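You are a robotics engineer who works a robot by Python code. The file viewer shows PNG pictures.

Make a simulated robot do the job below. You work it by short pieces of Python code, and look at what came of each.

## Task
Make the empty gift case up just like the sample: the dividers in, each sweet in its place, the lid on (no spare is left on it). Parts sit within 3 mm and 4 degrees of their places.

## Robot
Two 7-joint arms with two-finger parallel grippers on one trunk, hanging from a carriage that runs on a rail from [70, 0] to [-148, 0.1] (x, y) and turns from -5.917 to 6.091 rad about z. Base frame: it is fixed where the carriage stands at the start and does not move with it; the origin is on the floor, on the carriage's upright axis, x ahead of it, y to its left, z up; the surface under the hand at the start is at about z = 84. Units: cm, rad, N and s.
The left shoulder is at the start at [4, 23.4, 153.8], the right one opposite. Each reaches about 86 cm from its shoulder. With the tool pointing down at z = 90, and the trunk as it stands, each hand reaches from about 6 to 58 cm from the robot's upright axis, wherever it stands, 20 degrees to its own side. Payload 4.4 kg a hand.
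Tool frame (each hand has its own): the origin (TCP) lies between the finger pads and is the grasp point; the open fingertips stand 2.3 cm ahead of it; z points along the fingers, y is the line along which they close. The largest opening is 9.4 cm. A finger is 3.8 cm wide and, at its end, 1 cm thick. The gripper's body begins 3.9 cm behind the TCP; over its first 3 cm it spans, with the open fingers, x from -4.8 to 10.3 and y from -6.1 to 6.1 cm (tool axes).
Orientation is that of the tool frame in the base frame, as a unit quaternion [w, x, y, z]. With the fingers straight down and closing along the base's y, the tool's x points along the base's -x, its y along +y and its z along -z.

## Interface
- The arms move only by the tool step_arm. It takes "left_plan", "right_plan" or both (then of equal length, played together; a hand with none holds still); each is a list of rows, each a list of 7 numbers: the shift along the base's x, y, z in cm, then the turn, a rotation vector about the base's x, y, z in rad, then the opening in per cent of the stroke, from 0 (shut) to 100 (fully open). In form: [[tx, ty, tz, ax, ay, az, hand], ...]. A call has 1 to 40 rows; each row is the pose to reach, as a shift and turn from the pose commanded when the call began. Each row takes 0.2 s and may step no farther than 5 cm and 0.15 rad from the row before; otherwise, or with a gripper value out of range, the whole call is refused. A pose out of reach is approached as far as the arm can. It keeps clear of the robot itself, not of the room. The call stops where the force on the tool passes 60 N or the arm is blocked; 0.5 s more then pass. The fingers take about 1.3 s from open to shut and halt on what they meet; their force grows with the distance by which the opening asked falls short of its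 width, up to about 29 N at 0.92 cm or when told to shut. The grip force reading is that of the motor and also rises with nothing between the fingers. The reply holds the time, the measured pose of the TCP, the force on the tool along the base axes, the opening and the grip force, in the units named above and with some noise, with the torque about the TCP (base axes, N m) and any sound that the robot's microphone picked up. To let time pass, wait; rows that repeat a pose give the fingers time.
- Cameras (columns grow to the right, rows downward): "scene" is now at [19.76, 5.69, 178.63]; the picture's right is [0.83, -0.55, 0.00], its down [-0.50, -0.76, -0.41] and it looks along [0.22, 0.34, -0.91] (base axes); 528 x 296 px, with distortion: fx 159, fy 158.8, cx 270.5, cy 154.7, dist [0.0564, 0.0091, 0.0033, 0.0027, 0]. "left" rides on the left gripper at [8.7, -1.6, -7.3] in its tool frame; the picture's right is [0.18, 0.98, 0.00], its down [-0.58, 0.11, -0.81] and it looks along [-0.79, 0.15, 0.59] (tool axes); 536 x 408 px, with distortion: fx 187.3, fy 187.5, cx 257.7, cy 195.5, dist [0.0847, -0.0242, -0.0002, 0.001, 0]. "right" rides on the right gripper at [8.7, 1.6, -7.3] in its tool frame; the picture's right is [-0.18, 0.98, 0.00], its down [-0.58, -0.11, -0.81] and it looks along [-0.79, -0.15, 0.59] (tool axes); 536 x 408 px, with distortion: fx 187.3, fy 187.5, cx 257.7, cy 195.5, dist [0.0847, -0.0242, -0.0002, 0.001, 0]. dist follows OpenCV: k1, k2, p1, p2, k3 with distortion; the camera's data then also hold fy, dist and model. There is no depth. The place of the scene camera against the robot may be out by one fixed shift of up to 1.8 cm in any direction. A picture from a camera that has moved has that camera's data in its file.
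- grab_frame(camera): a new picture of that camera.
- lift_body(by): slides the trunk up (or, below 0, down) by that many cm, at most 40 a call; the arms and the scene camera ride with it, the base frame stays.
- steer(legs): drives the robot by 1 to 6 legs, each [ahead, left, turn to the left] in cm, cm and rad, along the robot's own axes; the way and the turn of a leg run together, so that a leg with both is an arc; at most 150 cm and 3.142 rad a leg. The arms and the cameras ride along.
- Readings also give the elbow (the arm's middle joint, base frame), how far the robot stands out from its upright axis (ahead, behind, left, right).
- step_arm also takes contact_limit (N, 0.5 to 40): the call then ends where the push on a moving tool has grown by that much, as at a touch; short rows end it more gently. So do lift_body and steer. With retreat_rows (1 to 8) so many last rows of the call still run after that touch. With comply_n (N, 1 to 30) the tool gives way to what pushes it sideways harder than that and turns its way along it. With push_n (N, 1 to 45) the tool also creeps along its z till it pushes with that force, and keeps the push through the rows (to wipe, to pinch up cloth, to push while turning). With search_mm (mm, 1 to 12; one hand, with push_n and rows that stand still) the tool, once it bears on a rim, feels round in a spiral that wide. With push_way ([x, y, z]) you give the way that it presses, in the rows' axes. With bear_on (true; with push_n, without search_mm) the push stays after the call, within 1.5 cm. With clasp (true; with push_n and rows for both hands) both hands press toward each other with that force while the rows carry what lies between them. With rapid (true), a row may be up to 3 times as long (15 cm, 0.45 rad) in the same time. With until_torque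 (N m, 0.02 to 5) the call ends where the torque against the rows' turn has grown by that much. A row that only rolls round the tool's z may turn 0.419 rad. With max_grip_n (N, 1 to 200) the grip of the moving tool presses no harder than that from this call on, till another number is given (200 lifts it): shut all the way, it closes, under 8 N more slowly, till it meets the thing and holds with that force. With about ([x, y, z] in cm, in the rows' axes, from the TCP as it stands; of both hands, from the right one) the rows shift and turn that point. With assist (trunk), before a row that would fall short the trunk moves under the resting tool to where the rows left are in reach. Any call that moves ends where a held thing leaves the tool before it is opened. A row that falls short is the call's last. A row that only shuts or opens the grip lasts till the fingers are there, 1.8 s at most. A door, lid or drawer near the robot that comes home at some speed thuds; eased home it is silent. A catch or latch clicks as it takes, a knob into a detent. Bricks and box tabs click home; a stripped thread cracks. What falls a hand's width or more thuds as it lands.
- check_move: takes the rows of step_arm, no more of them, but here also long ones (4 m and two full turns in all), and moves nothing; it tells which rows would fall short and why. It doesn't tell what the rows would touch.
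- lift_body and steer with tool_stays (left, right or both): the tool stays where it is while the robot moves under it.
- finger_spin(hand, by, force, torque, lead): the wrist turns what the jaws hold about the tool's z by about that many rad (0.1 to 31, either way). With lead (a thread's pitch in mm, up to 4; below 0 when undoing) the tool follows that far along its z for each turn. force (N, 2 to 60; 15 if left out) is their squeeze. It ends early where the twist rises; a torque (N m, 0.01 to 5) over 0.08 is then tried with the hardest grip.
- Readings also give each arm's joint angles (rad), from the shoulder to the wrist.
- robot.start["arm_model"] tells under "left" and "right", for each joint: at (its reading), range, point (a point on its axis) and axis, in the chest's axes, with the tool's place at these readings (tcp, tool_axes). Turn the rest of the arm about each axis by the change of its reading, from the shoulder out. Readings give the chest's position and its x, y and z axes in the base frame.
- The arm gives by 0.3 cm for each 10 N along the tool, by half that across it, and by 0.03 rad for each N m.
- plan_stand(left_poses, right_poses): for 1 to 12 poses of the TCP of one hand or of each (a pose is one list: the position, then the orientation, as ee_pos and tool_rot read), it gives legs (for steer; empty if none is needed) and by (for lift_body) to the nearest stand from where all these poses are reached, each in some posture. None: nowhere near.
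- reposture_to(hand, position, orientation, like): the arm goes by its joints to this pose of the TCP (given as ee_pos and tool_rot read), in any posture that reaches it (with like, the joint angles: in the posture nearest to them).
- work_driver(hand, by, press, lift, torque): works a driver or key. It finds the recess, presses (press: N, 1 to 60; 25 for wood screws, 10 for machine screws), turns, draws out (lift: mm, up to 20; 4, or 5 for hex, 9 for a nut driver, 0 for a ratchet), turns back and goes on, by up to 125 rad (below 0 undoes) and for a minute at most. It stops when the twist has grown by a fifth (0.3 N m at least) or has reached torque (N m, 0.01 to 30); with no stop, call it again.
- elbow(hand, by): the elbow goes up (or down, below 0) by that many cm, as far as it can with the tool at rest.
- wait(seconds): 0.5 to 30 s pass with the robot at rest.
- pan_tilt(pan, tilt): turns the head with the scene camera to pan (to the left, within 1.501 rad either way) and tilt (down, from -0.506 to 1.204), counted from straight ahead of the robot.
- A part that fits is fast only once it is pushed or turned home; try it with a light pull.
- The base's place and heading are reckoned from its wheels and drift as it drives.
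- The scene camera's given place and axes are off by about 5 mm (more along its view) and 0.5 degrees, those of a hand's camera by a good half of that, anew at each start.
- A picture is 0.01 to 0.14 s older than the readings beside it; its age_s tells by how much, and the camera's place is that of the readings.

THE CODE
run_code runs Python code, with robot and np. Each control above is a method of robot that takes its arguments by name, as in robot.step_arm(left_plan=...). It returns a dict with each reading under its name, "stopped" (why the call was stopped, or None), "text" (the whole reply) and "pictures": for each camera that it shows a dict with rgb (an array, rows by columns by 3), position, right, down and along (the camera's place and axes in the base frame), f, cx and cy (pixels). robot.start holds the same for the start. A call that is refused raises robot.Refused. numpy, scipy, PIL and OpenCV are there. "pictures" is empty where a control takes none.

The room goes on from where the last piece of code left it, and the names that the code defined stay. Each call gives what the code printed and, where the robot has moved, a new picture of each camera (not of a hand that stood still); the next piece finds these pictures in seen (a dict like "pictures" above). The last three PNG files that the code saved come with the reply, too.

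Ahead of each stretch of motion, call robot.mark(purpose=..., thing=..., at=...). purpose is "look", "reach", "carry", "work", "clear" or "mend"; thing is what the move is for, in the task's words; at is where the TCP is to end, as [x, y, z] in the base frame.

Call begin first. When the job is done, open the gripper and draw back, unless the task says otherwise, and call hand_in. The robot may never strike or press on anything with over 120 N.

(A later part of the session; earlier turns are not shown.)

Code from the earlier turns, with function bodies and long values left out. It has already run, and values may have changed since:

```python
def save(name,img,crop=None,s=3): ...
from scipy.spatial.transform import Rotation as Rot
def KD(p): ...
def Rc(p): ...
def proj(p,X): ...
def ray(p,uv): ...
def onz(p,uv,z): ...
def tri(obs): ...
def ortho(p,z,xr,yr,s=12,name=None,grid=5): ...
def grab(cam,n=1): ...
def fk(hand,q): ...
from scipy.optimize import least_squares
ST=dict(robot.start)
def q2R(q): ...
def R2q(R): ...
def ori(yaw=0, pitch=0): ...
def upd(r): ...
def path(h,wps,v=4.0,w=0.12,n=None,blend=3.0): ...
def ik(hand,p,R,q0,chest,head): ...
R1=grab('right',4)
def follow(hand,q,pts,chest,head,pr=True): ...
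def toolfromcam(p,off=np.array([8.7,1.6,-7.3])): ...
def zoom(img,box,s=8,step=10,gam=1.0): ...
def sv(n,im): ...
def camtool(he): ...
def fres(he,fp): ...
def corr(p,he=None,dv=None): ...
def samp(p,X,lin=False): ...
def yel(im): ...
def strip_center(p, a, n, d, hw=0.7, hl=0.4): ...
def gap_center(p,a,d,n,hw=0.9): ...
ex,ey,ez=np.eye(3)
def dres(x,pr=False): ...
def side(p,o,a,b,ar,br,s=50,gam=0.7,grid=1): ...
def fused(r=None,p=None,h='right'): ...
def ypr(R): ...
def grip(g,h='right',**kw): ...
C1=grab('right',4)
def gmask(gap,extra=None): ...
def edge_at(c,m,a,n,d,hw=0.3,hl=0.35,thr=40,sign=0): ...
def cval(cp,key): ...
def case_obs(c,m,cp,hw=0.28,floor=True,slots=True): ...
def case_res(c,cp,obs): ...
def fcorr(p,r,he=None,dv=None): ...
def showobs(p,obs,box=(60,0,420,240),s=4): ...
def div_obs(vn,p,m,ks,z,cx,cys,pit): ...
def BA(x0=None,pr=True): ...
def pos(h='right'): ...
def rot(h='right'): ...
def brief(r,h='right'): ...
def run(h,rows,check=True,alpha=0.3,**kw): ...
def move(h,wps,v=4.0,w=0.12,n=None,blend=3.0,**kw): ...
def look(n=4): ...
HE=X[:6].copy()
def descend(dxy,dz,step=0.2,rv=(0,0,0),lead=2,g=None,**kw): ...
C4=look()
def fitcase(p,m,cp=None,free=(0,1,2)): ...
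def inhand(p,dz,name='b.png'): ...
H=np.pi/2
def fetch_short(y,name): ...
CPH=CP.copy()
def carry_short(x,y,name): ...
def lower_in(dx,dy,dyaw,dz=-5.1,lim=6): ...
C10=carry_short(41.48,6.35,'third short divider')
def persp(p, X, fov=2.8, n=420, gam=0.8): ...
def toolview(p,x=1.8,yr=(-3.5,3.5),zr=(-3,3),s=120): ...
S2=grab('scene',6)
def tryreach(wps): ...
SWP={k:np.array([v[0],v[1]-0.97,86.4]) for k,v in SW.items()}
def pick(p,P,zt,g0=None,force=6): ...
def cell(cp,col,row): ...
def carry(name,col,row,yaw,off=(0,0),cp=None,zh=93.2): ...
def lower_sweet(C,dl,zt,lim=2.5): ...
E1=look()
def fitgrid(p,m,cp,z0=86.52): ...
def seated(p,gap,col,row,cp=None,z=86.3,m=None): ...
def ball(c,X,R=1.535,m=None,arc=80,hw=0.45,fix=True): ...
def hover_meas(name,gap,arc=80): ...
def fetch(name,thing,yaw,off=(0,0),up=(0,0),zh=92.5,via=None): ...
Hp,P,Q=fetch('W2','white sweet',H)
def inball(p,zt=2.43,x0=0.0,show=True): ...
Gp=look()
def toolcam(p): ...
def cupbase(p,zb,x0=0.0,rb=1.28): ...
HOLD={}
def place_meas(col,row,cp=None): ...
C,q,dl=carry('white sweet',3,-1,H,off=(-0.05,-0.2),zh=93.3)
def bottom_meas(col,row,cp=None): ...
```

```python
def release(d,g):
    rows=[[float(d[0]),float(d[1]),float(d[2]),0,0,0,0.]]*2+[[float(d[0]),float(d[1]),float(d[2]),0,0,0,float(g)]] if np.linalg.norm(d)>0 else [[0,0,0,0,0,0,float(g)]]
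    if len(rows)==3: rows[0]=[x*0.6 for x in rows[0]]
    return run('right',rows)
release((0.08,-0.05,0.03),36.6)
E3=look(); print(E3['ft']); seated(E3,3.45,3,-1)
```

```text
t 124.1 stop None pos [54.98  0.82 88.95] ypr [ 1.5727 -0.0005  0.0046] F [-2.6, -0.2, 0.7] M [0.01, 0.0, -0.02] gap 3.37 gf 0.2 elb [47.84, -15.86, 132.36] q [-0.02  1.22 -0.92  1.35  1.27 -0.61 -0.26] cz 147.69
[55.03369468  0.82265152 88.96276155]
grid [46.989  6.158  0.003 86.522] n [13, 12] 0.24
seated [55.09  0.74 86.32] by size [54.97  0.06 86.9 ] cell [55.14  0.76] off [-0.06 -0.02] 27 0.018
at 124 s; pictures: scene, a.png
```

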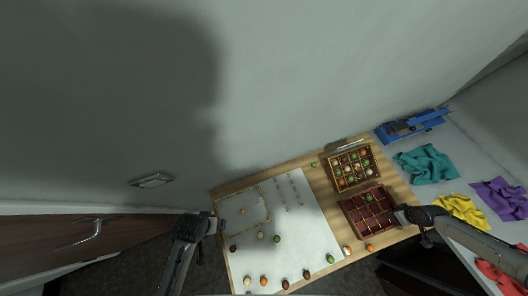

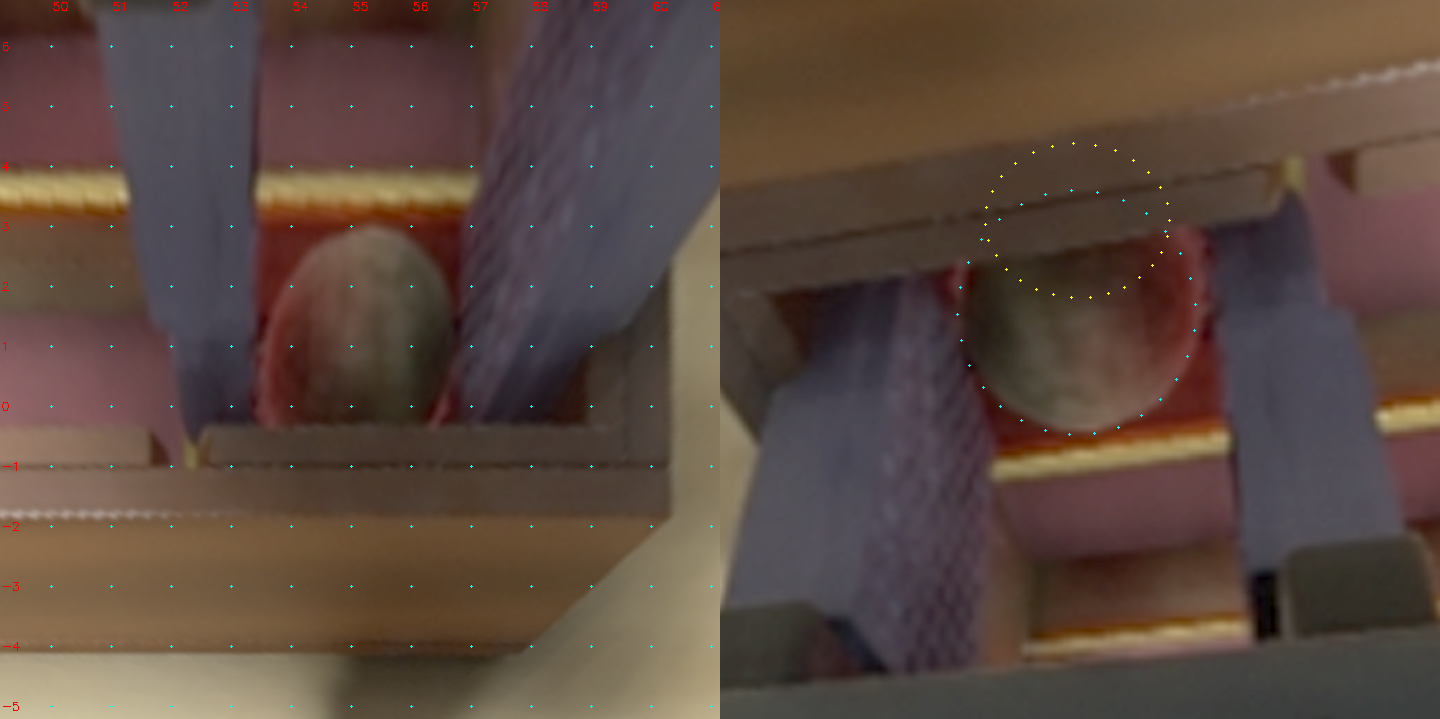

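```python
SWP['O1']=np.array([37.65,-7.2,86.0])
robot.mark(purpose='clear',thing='white sweet',at=[54.7,0.8,93])
Hp,P,Q=fetch('O1','orange sweet',H,up=(-0.35,0),zh=92.6)
sv('b.png',np.vstack([side(fcorr(p,None),(0,0,84.6),ex,ey,(23,29),(8,11),160,grid=0.5) for p in (C10,Hp)]))
for p in (C10,Hp): print(fcorr(p,None)['position'])
obs=[]
for p in (R1,C1,C4,Hp):
    c=fcorr(p,None); b=ball(c,[37.7,-7.3,86.0],hw=0.6)
    if b: print(onz(c,b['uv'],86.0).round(2),(c['position']+b['dir']*1.535/np.sin(b['ang'])).round(2),b['n'],round(b['err'],3),c['position'].round(1))
```

```text
t 126.3 stop None pos [37.62 -7.23 92.67] ypr [ 1.574   0.0001 -0.0062] F [-0.5, -0.5, 0.1] M [-0.03, 0.02, 0.0] gap 4.94 gf 0.1 elb [47.91, -20.26, 137.16] q [-0.4   1.35 -0.94  1.94  0.38 -0.62  0.75] cz 147.69
O1 on plane [37.65 -7.68 86.  ] by size [37.73 -7.34 85.55] n 31 err 0.015 tcp [37.63 -7.22 92.68]
[39.6401758  -2.91970007 99.64579056]
[ 35.73670821 -16.39466392 100.2060698 ]
[37.78 -7.48 86.  ] [37.71 -7.42 86.29] 31 0.017 [ 31.7  -1.9 117.6]
[37.57 -7.07 86.  ] [37.77 -7.48 85.63] 31 0.012 [ 28.7  10.9 104.5]
[37.8  -7.08 86.  ] [38.01 -9.04 83.99] 12 0.01 [37.7  5.  99.8]
[37.65 -7.68 86.  ] [37.73 -7.34 85.55] 31 0.016 [ 35.7 -16.4 100.2]
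at 126 s; pictures: scene, right, a.png, b.png
```

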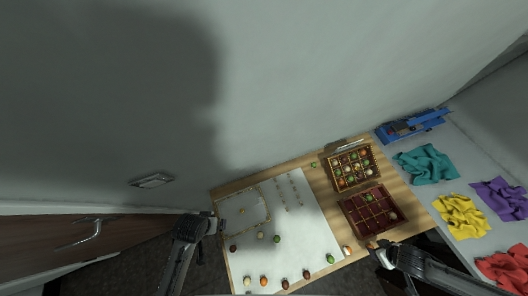

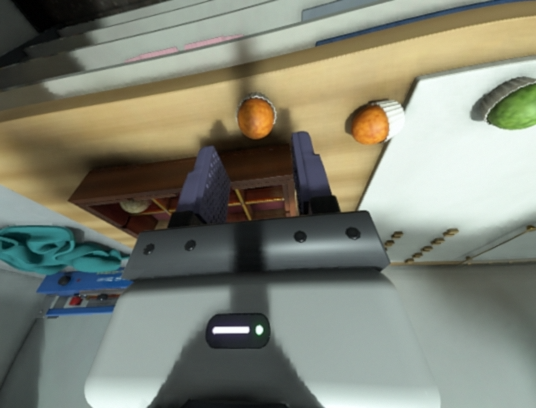

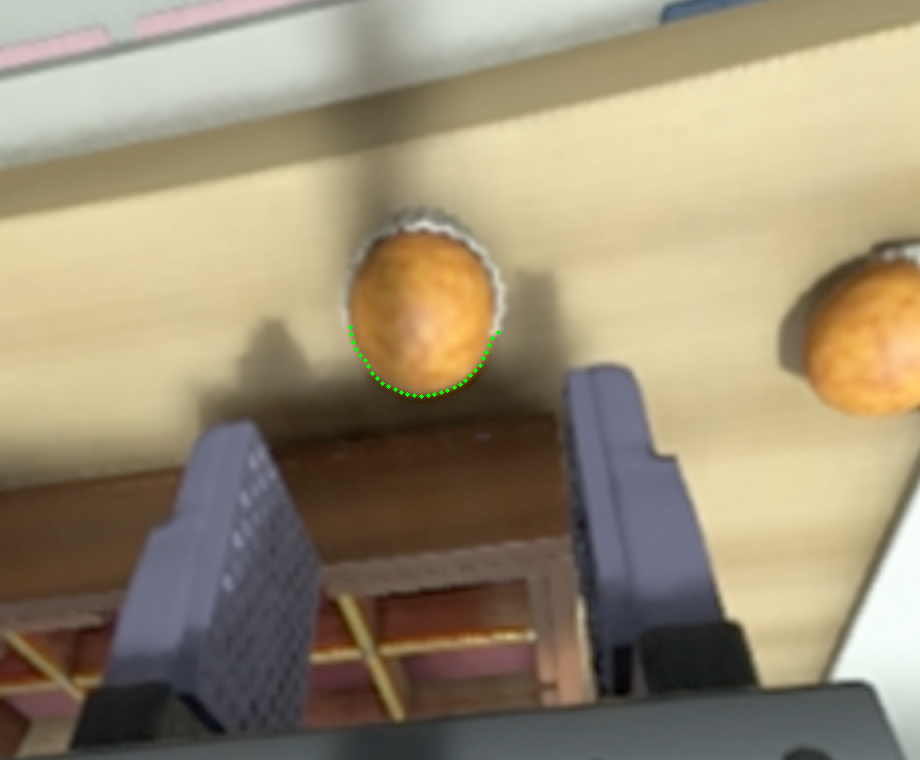

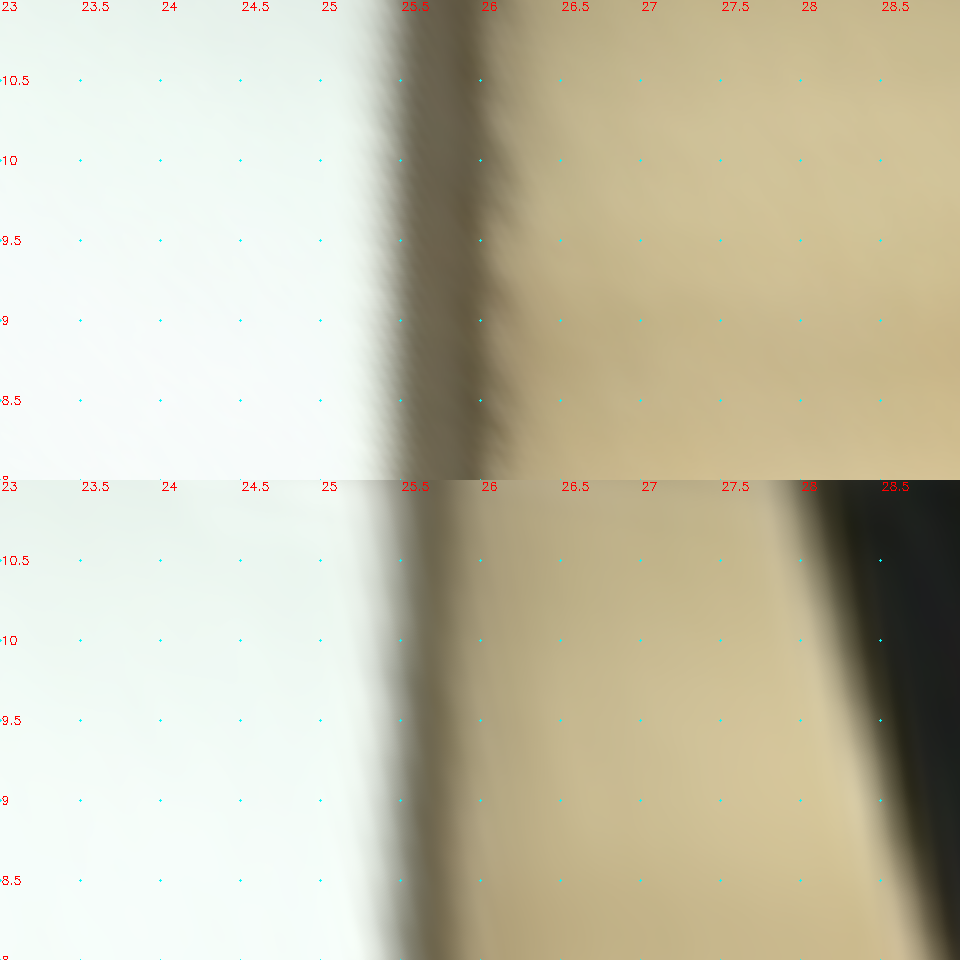

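```python
SWP['O1'][2]=85.8; SWP['G4'][2]=85.8
c=fcorr(Hp,None); b=ball(c,[37.67,-7.55,85.8]); P=onz(c,b['uv'],85.8); print(P)
def gripcheck(zb,x0=0.0):
    G=look(); z=G['ft'][2]-zb; print(G['ft'].round(2),ypr(G['fR']))
    P,Q=inball(G,z,x0); cb=cupbase(G,z+1.8,x0); print('cup',cb)
    HOLD.update(x=float(np.mean([P[0],cb[0]+0.04])) if cb else float(P[0]),z=float(z)); print(HOLD); return G
r=pick(Hp,P,88.14)
Gp=gripcheck(85.8)
```

```text
[37.68280348 -7.52652873 85.8       ]
t 129.7 stop None pos [37.63 -7.55 88.21] ypr [ 1.5679  0.0011 -0.0052] F [0.2, 0.2, 0.0] M [-0.01, -0.01, -0.01] gap 3.05 gf 4.0 elb [46.05, -20.71, 133.33] q [-0.36  1.23 -0.96  1.79  0.41 -0.58  0.66] cz 147.69
[37.65 -7.57 88.26] [ 1.5671  0.0015 -0.0056]
in hand: on plane [-0.01  0.07 -2.46] by size [ 0.27  0.02 -2.69] 30 0.019
cup (0.01, 11, 0.012)
{'x': 0.021934227071727187, 'z': 2.4569049390410385}
at 130 s; pictures: scene, right, b.png
```

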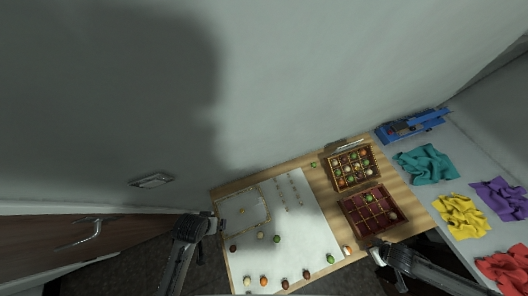

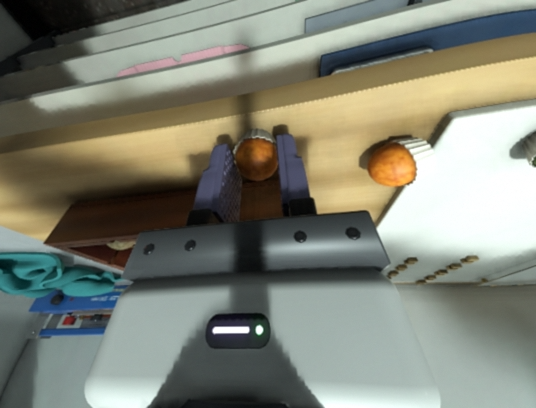

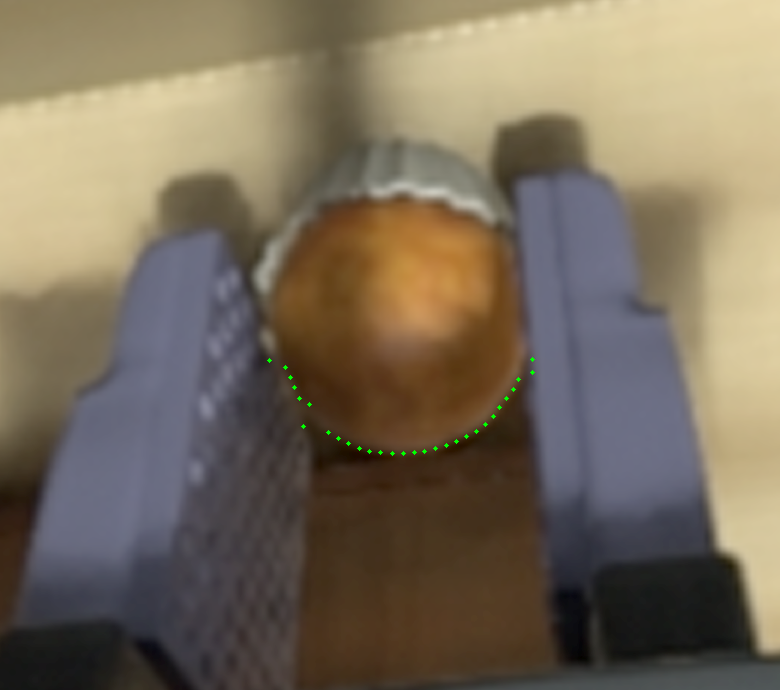

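```python
CPH[:3]=[46.97,6.15,0.001]
C,q,dl=carry('orange sweet',3,1,H,off=(0.02,-0.17),zh=93.3)
```

```text
t 131.7 stop stopped in row 8 (right hand): the held thing left the tool; the commanded pose is now the measured one pos [44.85  0.38 95.  ] ypr [ 1.5657 -0.0006  0.0053] F [-0.7, -1.1, 0.2] M [0.03, 0.0, 0.01] gap 1.47 gf 0.1 elb [49.0, -17.82, 138.03] q [-0.18  1.39 -0.91  1.85  0.84 -0.66  0.35] cz 147.69
   > stopped in row 8 (right hand): the held thing left the tool; the commanded pose is now the measured one
grid [46.94   6.167  0.    86.577] n [11, 13] 0.07
in hand: on plane [-0.56  0.04 -2.46] by size [-0.45  0.01 -2.56] 18 0.023
cup (-0.13, 14, 0.064)
tcp [44.88  0.41 95.02] ball [44.86  0.43 92.57] cell [55.07 11.59] delta [10.21 11.16]
at 132 s; pictures: scene, right, b.png
```

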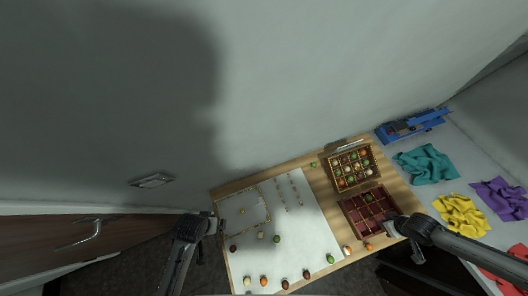

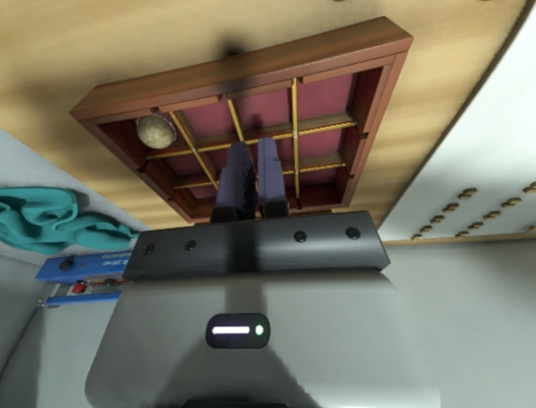

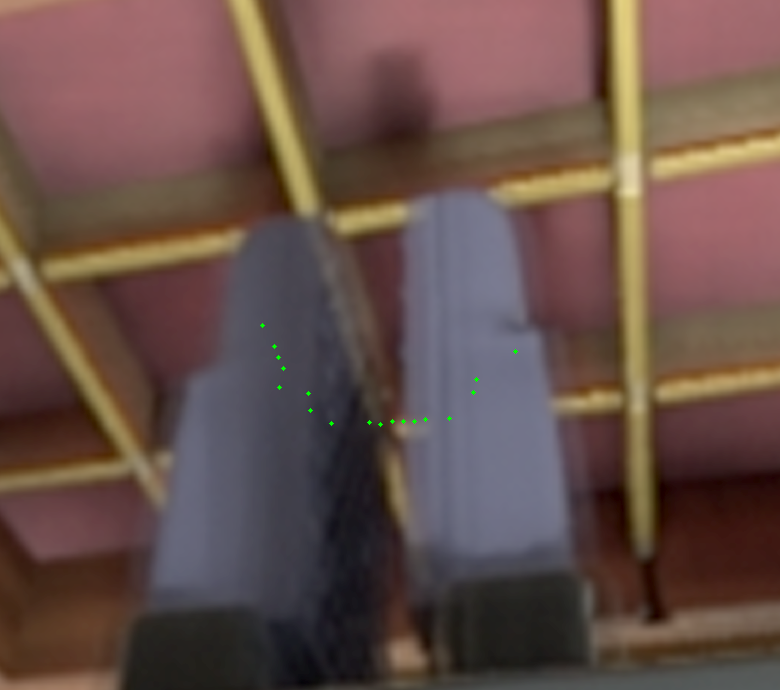

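```python
S3=grab('scene',8); print(robot.grab_frame(camera='right')['text'])
sv('a.png',np.hstack([side(S2,(0,0,85.8),ex,ey,(22,46),(-14,2),30),side(S3,(0,0,85.8),ex,ey,(22,46),(-14,2),30)]))
```

```text
taken
at 132 s; pictures: a.png
```

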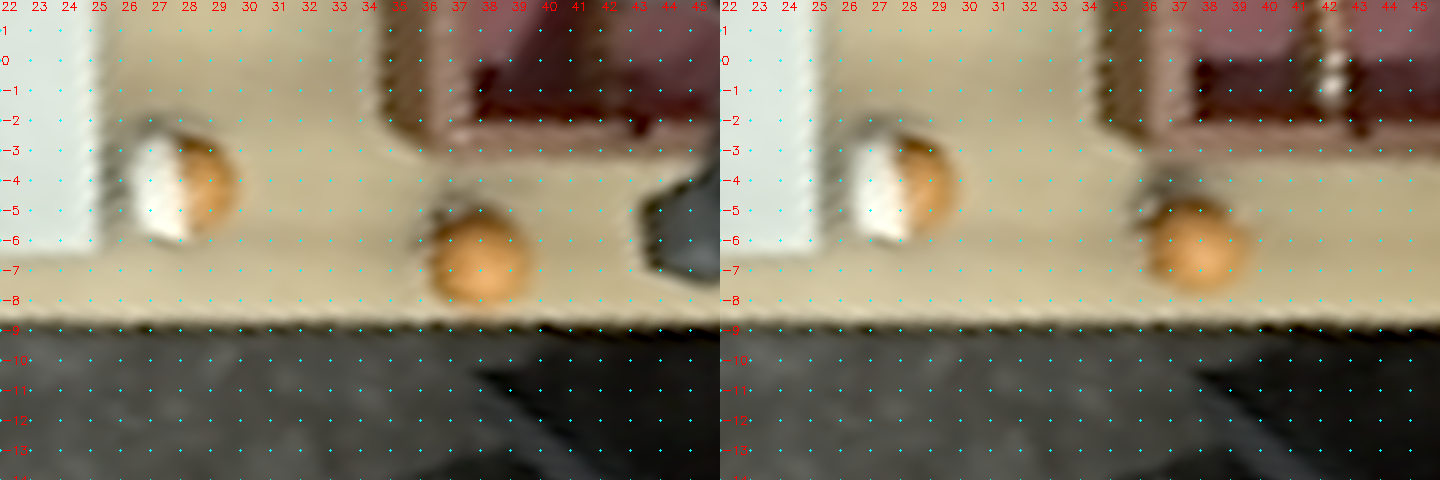

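```python
SWP['O1']=np.array([37.65,-7.0,85.72])
robot.mark(purpose='mend',thing='orange sweet',at=[37.65,-7.0,87.9])
move('right',[((39,-5.7,94.2),ori(H),52),((37.65,-7.0,92.4),ori(H),52)],v=2.4,blend=1.5)
Hp,P,Q=hover_meas('O1',4.9)
```

```text
t 134.2 stop None pos [37.65 -6.93 92.35] ypr [ 1.5655 -0.0014  0.0052] F [0.5, 0.8, -0.9] M [0.02, 0.01, -0.02] gap 4.9 gf 0.1 elb [47.75, -19.89, 137.0] q [-0.39  1.34 -0.93  1.93  0.41 -0.61  0.72] cz 147.69
O1 on plane [37.66 -6.67 85.72] by size [37.63 -6.81 85.89] n 31 err 0.012 tcp [37.69 -6.88 92.42]
at 134 s; pictures: scene, right, a.png
```

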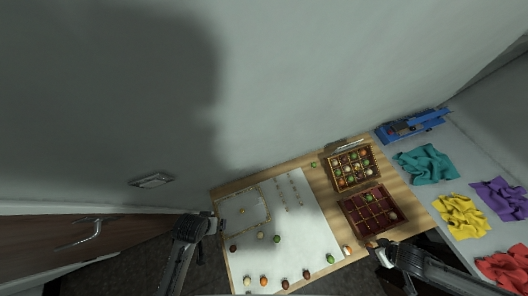

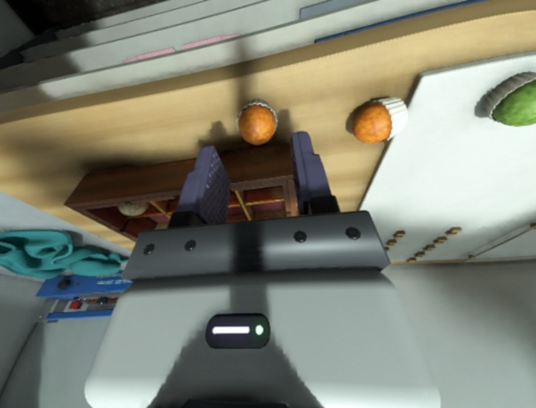

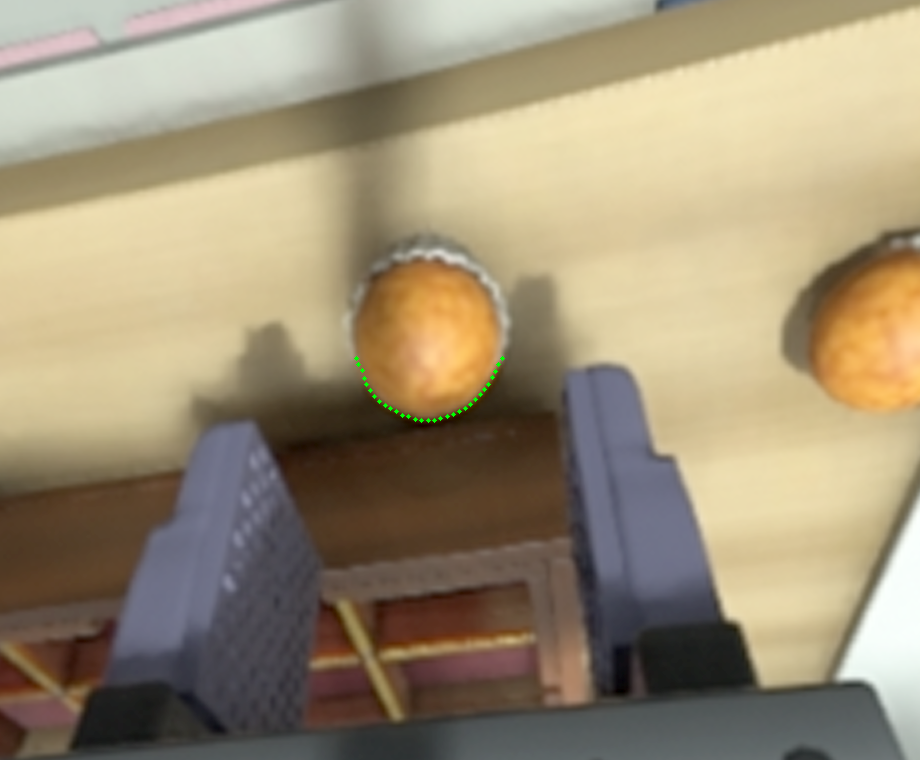

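```python
r=pick(Hp,P,87.9,force=7)
Gp=gripcheck(85.75)
```

```text
t 137.7 stop None pos [37.7  -6.72 87.84] ypr [ 1.5715 -0.0013  0.0011] F [0.9, -0.2, 0.0] M [0.04, -0.02, -0.02] gap 3.13 gf 7.0 elb [46.07, -20.38, 132.56] q [-0.34  1.22 -0.96  1.78  0.44 -0.59  0.62] cz 147.69
[37.69 -6.72 87.87] [ 1.571  -0.0006  0.0011]
in hand: on plane [-0.19  0.07 -2.12] by size [ 0.1   0.02 -2.36] 31 0.014
cup (0.12, 5, 0.234)
{'x': -0.013937596802435406, 'z': 2.1220370197909233}
at 138 s; pictures: scene, right, b.png
```

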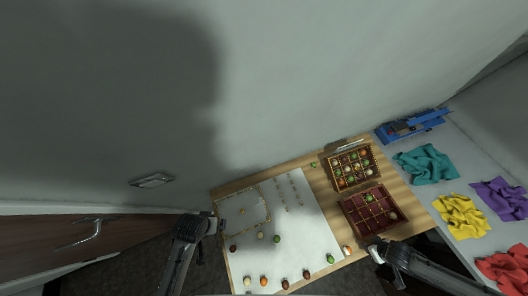

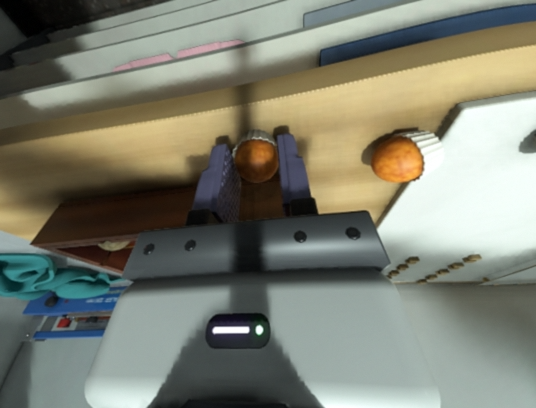

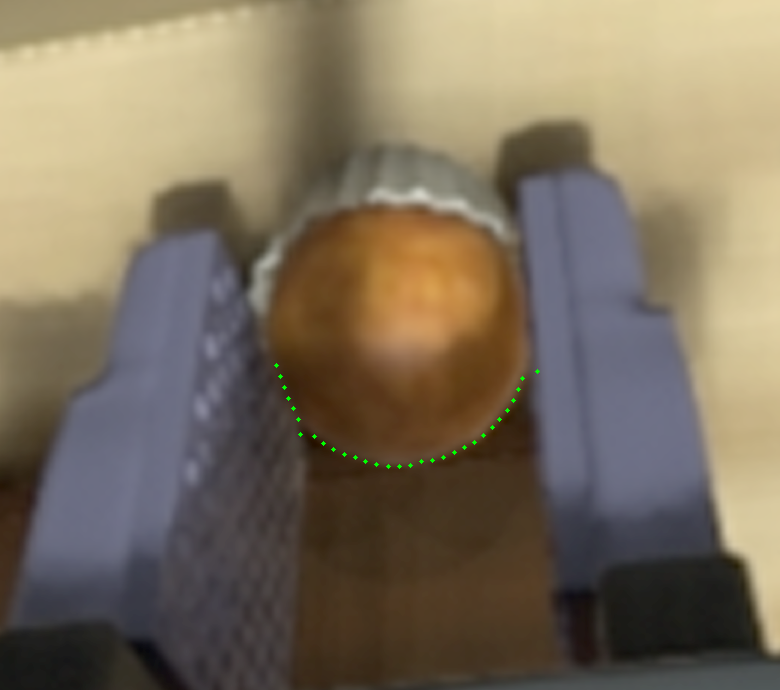

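```python
robot.mark(purpose='carry',thing='orange sweet',at=[54.9,11.6,89])
r=run('right',[[0,0,z,0,0,0,0] for z in (0.15,0.4,0.7,1.0)])
G2p=look(); inball(G2p,2.25); inball(Gp,2.25,show=False); print(cupbase(G2p,4.05),cupbase(Gp,4.05))
```

```text
t 138.8 stop None pos [37.64 -6.72 88.8 ] ypr [ 1.5708 -0.0016  0.0018] F [0.4, 0.3, 0.3] M [0.0, 0.0, 0.0] gap 3.13 gf 7.2 elb [46.6, -20.59, 133.49] q [-0.35  1.24 -0.95  1.81  0.43 -0.6   0.64] cz 147.69
in hand: on plane [-0.03  0.04 -2.25] by size [ 0.11  0.02 -2.36] 31 0.015
in hand: on plane [-0.03  0.04 -2.25] by size [ 0.07  0.02 -2.33] 31 0.01
(-0.08, 15, 0.013) (-0.06, 12, 0.009)
at 139 s; pictures: scene, right, b.png
```

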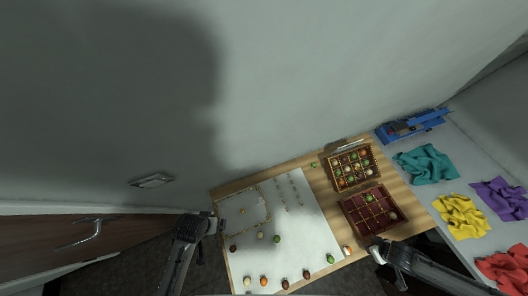

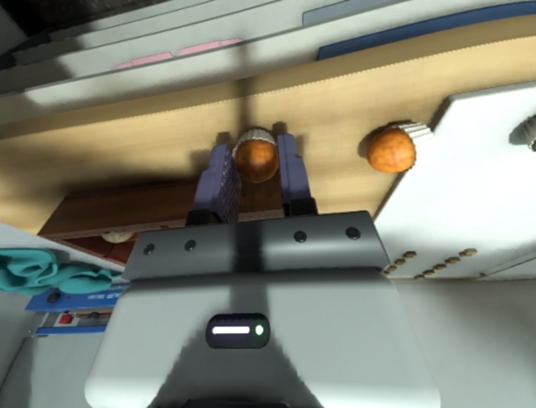

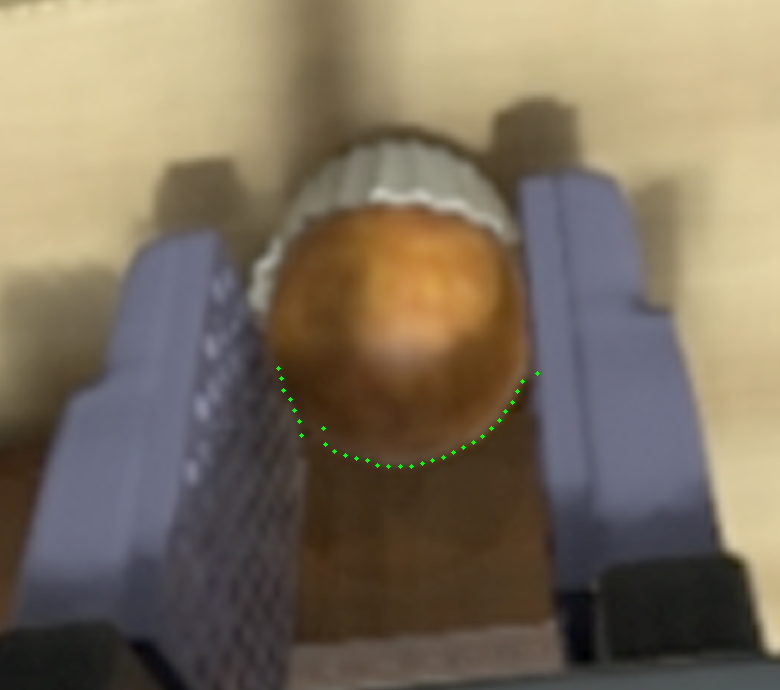

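```python
HOLD.update(x=-0.03,z=2.25)
C,q,dl=carry('orange sweet',3,1,H,off=(-0.03,-0.17),zh=93.2)
```

```text
t 141.6 stop None pos [54.85 11.65 93.27] ypr [ 1.571  -0.0009  0.0039] F [0.6, -0.3, -0.2] M [0.0, 0.0, 0.01] gap 3.13 gf 7.1 elb [48.04, -12.43, 130.86] q [ 0.16  1.14 -0.84  1.41  1.17 -0.9  -0.18] cz 147.69
grid [46.955  6.165  0.002 86.465] n [12, 11] 0.05
in hand: on plane [-0.23  0.02 -2.25] by size [-0.13 -0.   -2.33] 27 0.021
cup (-0.1, 15, 0.012)
tcp [54.87 11.68 93.29] ball [54.86 11.65 91.04] cell [55.08 11.61] delta [ 0.22 -0.04]
at 142 s; pictures: scene, right, b.png
```

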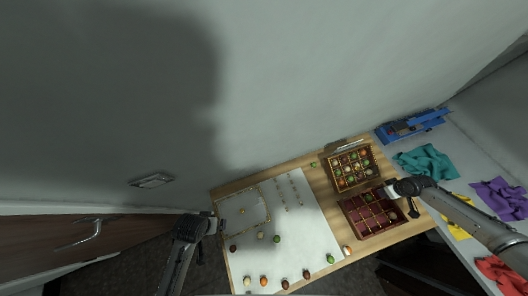

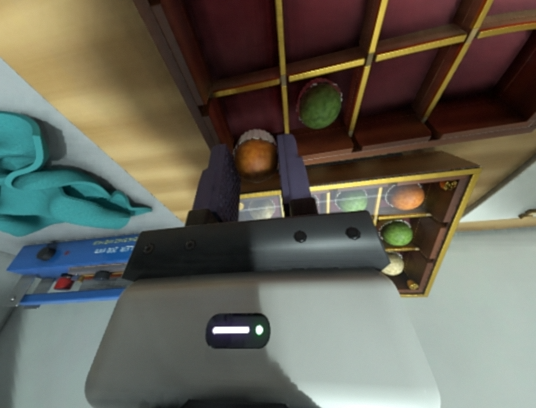

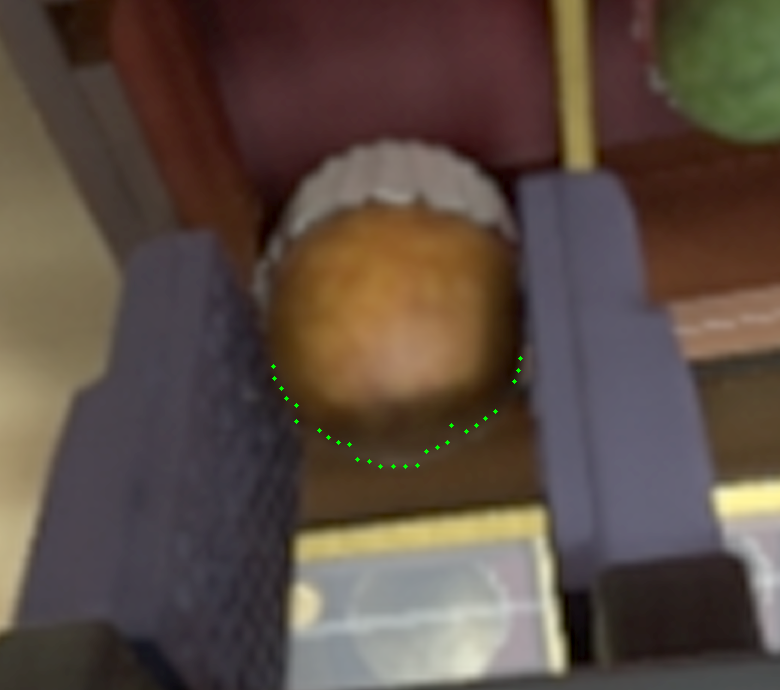

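```python
r=lower_sweet(C,(0.08,-0.03),89.1)
E,q,dl=bottom_meas(3,1)
```

```text
t 144.7 stop stopped in row 11 (right hand): the force on the tool changed by as much as was asked; the commanded pose now lies on the row's line, as far along as the tool got pos [55.04 11.63 89.06] ypr [ 1.5706 -0.0002  0.0012] F [0.6, -1.3, 0.5] M [0.04, 0.04, 0.01] gap 3.13 gf 6.9 elb [46.25, -10.72, 127.43] q [ 0.18  1.04 -0.85  1.25  1.16 -0.86 -0.26] cz 147.69
   > stopped in row 11 (right hand): the force on the tool changed by as much as was asked; the commanded pose now lies on the row's line, as far along as the tool got
grid [46.942  6.175  0.002 86.566] n [11, 6] 0.11
cup (-0.1, 15, 0.009)
tcp [55.03 11.58 89.07] over divider 2.5 ball [55.03 11.54 86.82] cell [55.07 11.61] delta [0.04 0.07]
at 145 s; pictures: scene, right, a.png
```

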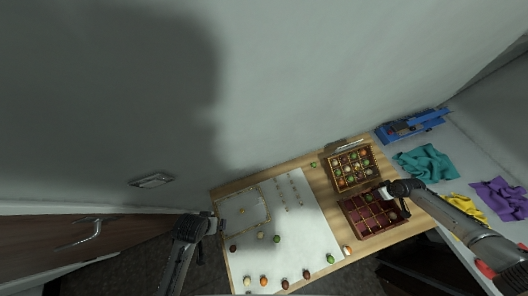

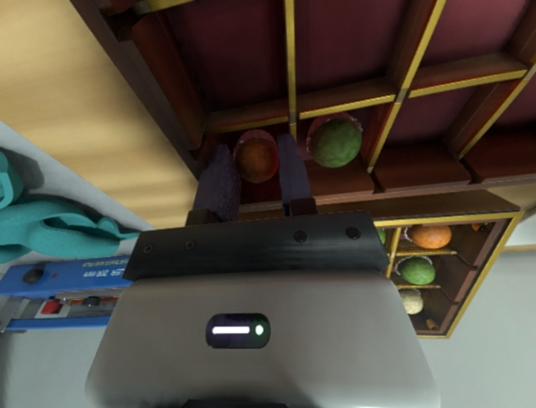

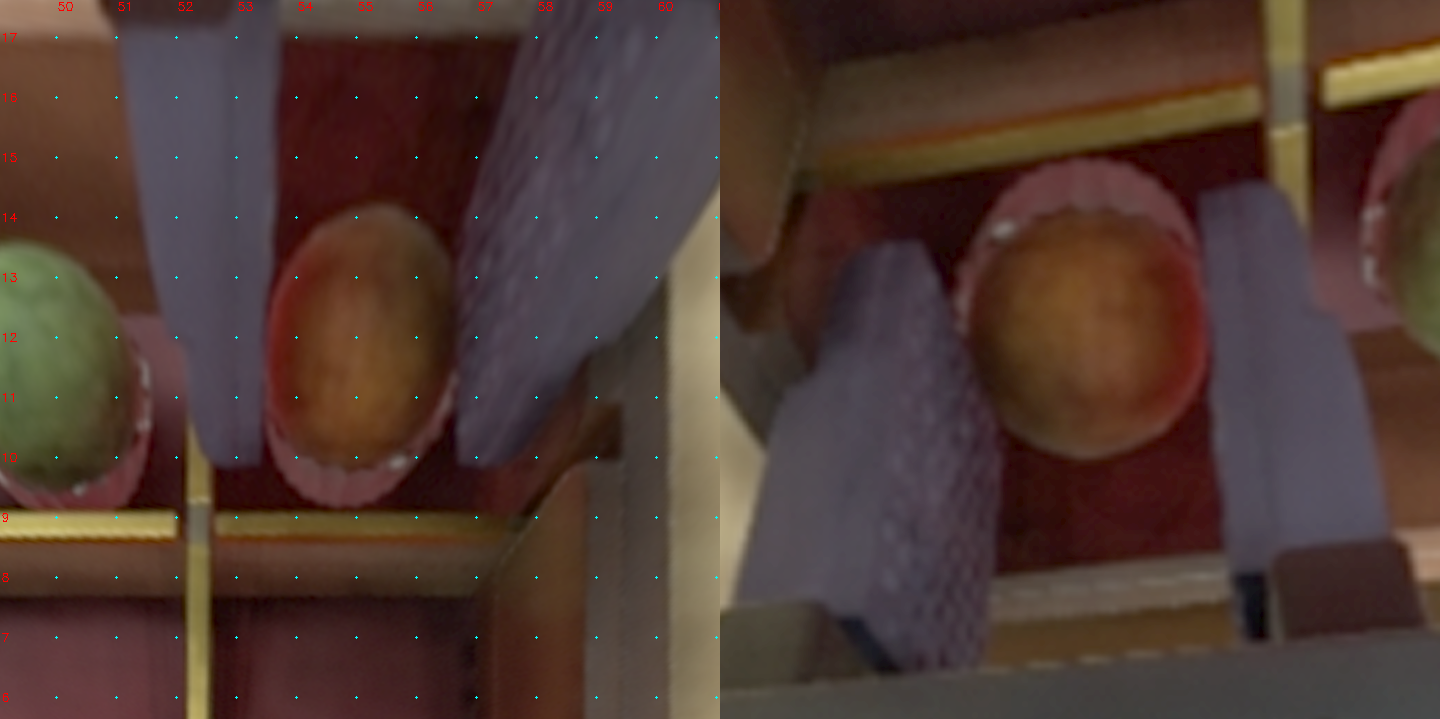

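```python
robot.mark(purpose='clear',thing='orange sweet',at=[54.7,11.6,93])
run('right',[[-0.07,0.06,0,0,0,0,37.]])
E3=look(); print(E3['ft']); seated(E3,3.48,3,1)
```

```text
t 145.5 stop None pos [54.96 11.68 89.08] ypr [1.5709 0.     0.0009] F [-1.2, -0.2, 0.7] M [-0.02, 0.02, 0.01] gap 3.47 gf 0.2 elb [46.57, -10.46, 127.44] q [ 0.18  1.04 -0.85  1.25  1.16 -0.86 -0.26] cz 147.69
[54.97606224 11.67324256 89.12415527]
grid [46.938  6.157  0.002 86.59 ] n [11, 6] 0.11
seated [54.98 11.78 86.39] by size [54.91 11.34 86.77] cell [55.06 11.6 ] off [-0.09  0.18] 26 0.012
at 146 s; pictures: scene, a.png
```

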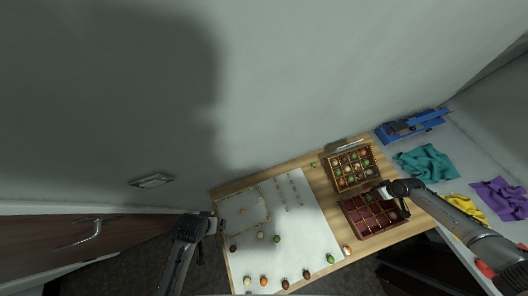

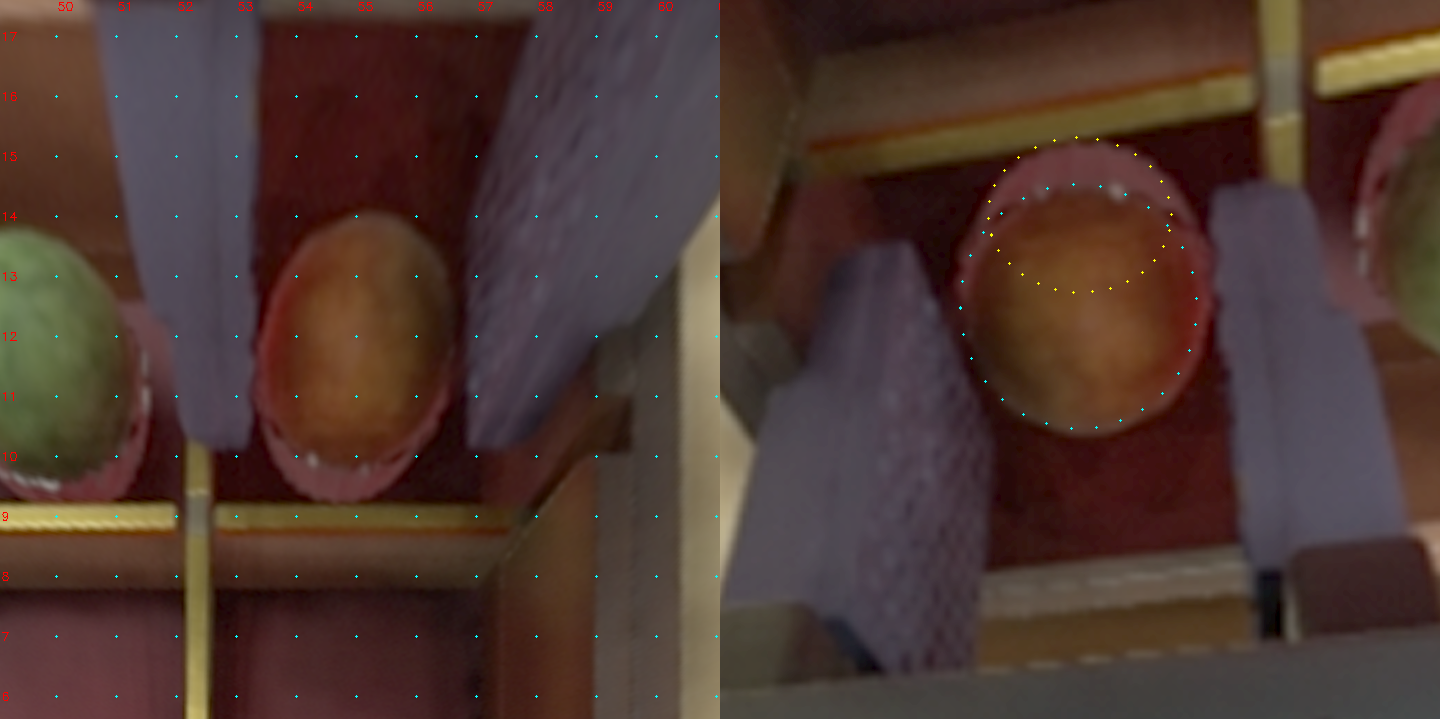

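```python
SWP['W1'][:2]+=[0,0.25]
Hp,P,Q=fetch('W1','white sweet',H,up=(-0.35,0))
```

```text
t 150.3 stop None pos [-7.78 14.65 92.5 ] ypr [ 1.5686 -0.001  -0.0035] F [0.7, 0.3, 0.0] M [-0.03, -0.01, 0.03] gap 4.86 gf 0.2 elb [17.83, -6.03, 110.38] q [-0.02  0.15 -1.27  1.77  0.02 -1.62  0.9 ] cz 147.72
W1 on plane [-7.43 14.89 86.4 ] by size [-7.47 14.7  86.6 ] n 27 err 0.036 tcp [-7.79 14.66 92.52]
at 150 s; pictures: scene, right, a.png
```

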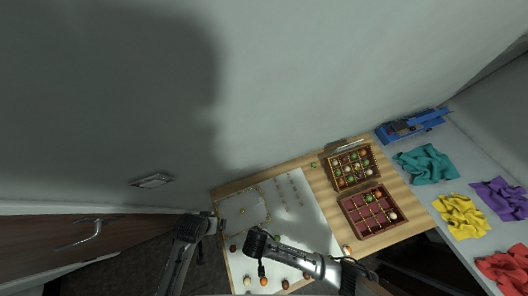

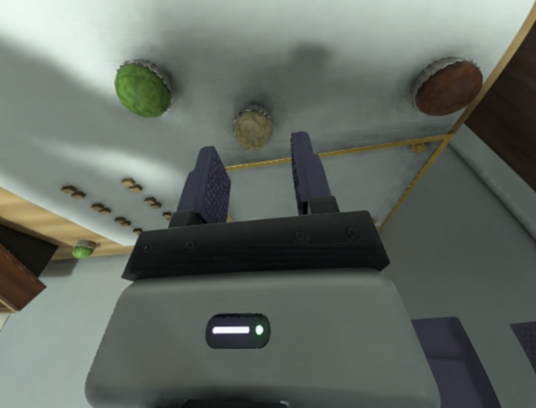

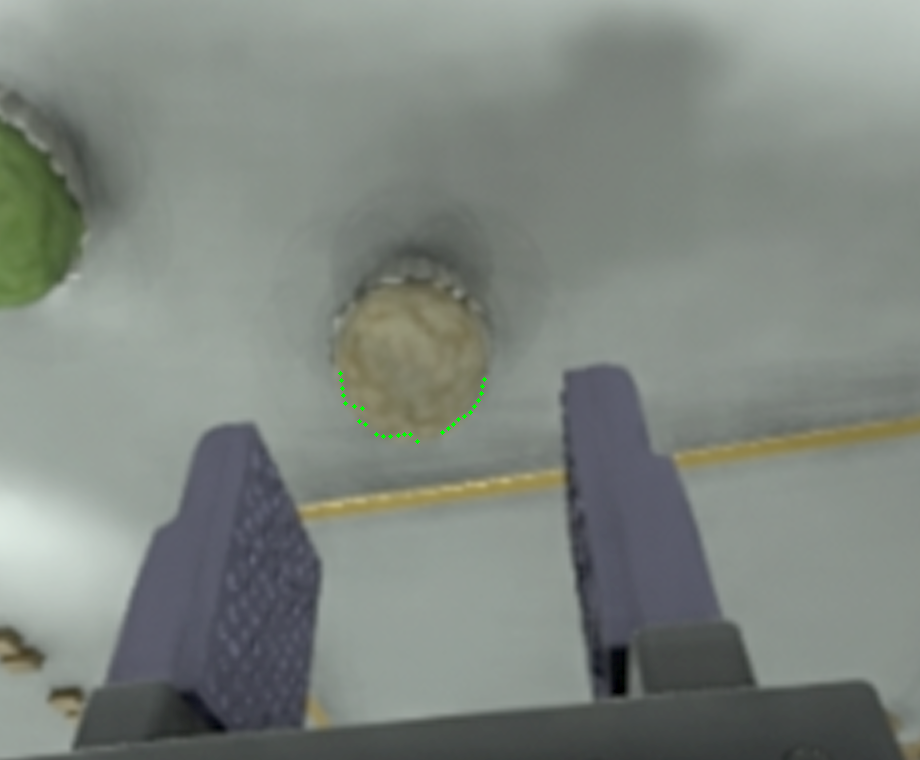

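```python
r=pick(Hp,P,88.66,force=7)
Gp=gripcheck(86.4)
```

```text
t 153.4 stop None pos [-7.33 14.88 88.72] ypr [ 1.5707 -0.0019 -0.0011] F [-0.5, 0.1, -0.3] M [-0.03, -0.02, 0.0] gap 3.21 gf 5.0 elb [18.07, -5.5, 110.37] q [-0.01  0.15 -1.27  1.65  0.03 -1.5   0.9 ] cz 147.71
[-7.3  14.88 88.7 ] [ 1.5698 -0.0014 -0.0011]
in hand: on plane [-0.02 -0.03 -2.3 ] by size [ 0.69 -0.2  -2.89] 30 0.02
cup (0.02, 14, 0.012)
{'x': 0.01925735219666677, 'z': 2.2953126235832}
at 153 s; pictures: scene, right, b.png
```

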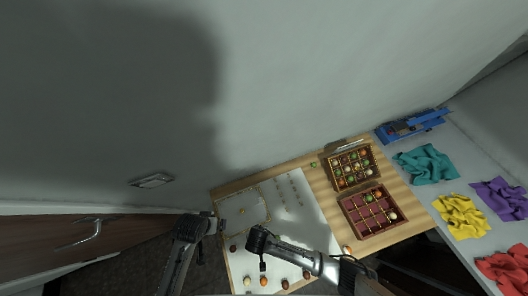

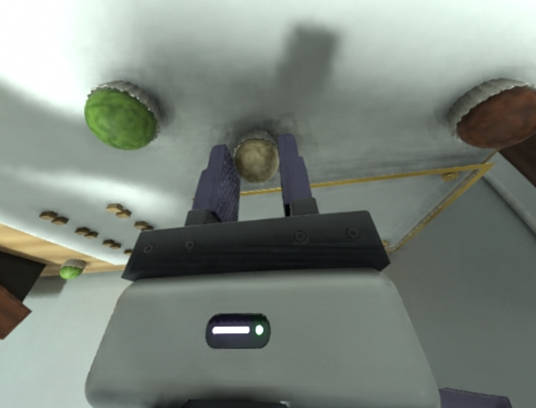

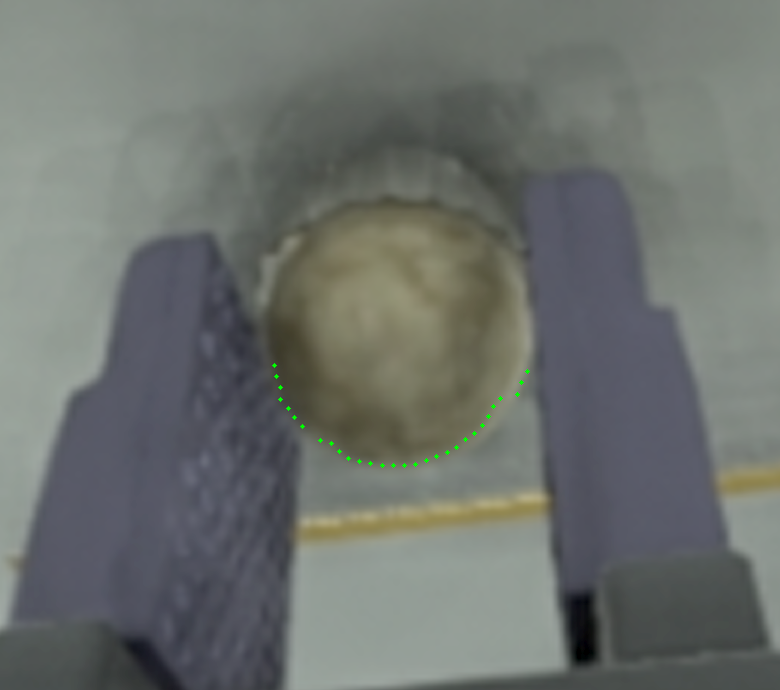

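```python
def carry(name,col,row,yaw,off=(0,0),cp=None,zh=93.2,via=None):
    p=pos(); t=cell(CPH if cp is None else cp,col,row)-Rot.from_rotvec([0,0,yaw]).apply([off[0],off[1],0])[:2]
    robot.mark(purpose='carry',thing=name,at=[float(t[0]),float(t[1]),89.0])
    d=t-p[:2]; L=np.linalg.norm(d); d/=L; k=min(3.5,L/3); y0=ypr(rot())[0]
    rows=path('right',[((p[0],p[1],p[2]+3),ori(y0)),((*(p[:2]+d*k),94.6),ori(y0+(yaw-y0)*0.1))]+(via or [])+[((*(t-d*k),94.6),ori(yaw)),((t[0],t[1],zh),ori(yaw))],v=3.0,blend=1.8)
    rows=[[0,0,0.3,0,0,0,0.]]+rows
    r=run('right',rows)
    if r['stopped']: raise RuntimeError(r['stopped'])
    return place_meas(col,row,cp)
CPH[:3]=[47.0,6.12,0.0]
C,q,dl=carry('white sweet',0,1,H,off=(0.02,0.2))
```

```text
t 157.9 stop None pos [39.15 11.53 93.17] ypr [ 1.5693 -0.0027 -0.0013] F [-0.8, 0.1, -1.0] M [-0.04, 0.0, 0.03] gap 3.21 gf 5.4 elb [46.49, -14.27, 128.4] q [ 0.04  1.1  -0.88  1.82  0.77 -1.01  0.35] cz 147.63
grid [47.022  6.134 -0.001 86.557] n [16, 15] 0.15
in hand: on plane [ 0.12 -0.04 -2.3 ] by size [ 0.78 -0.13 -2.84] 26 0.02
cup (-0.03, 15, 0.004)
tcp [39.13 11.5  93.2 ] ball [39.13 11.52 90.9 ] cell [38.89 11.56] delta [-0.24  0.04]
at 158 s; pictures: scene, right, b.png
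```

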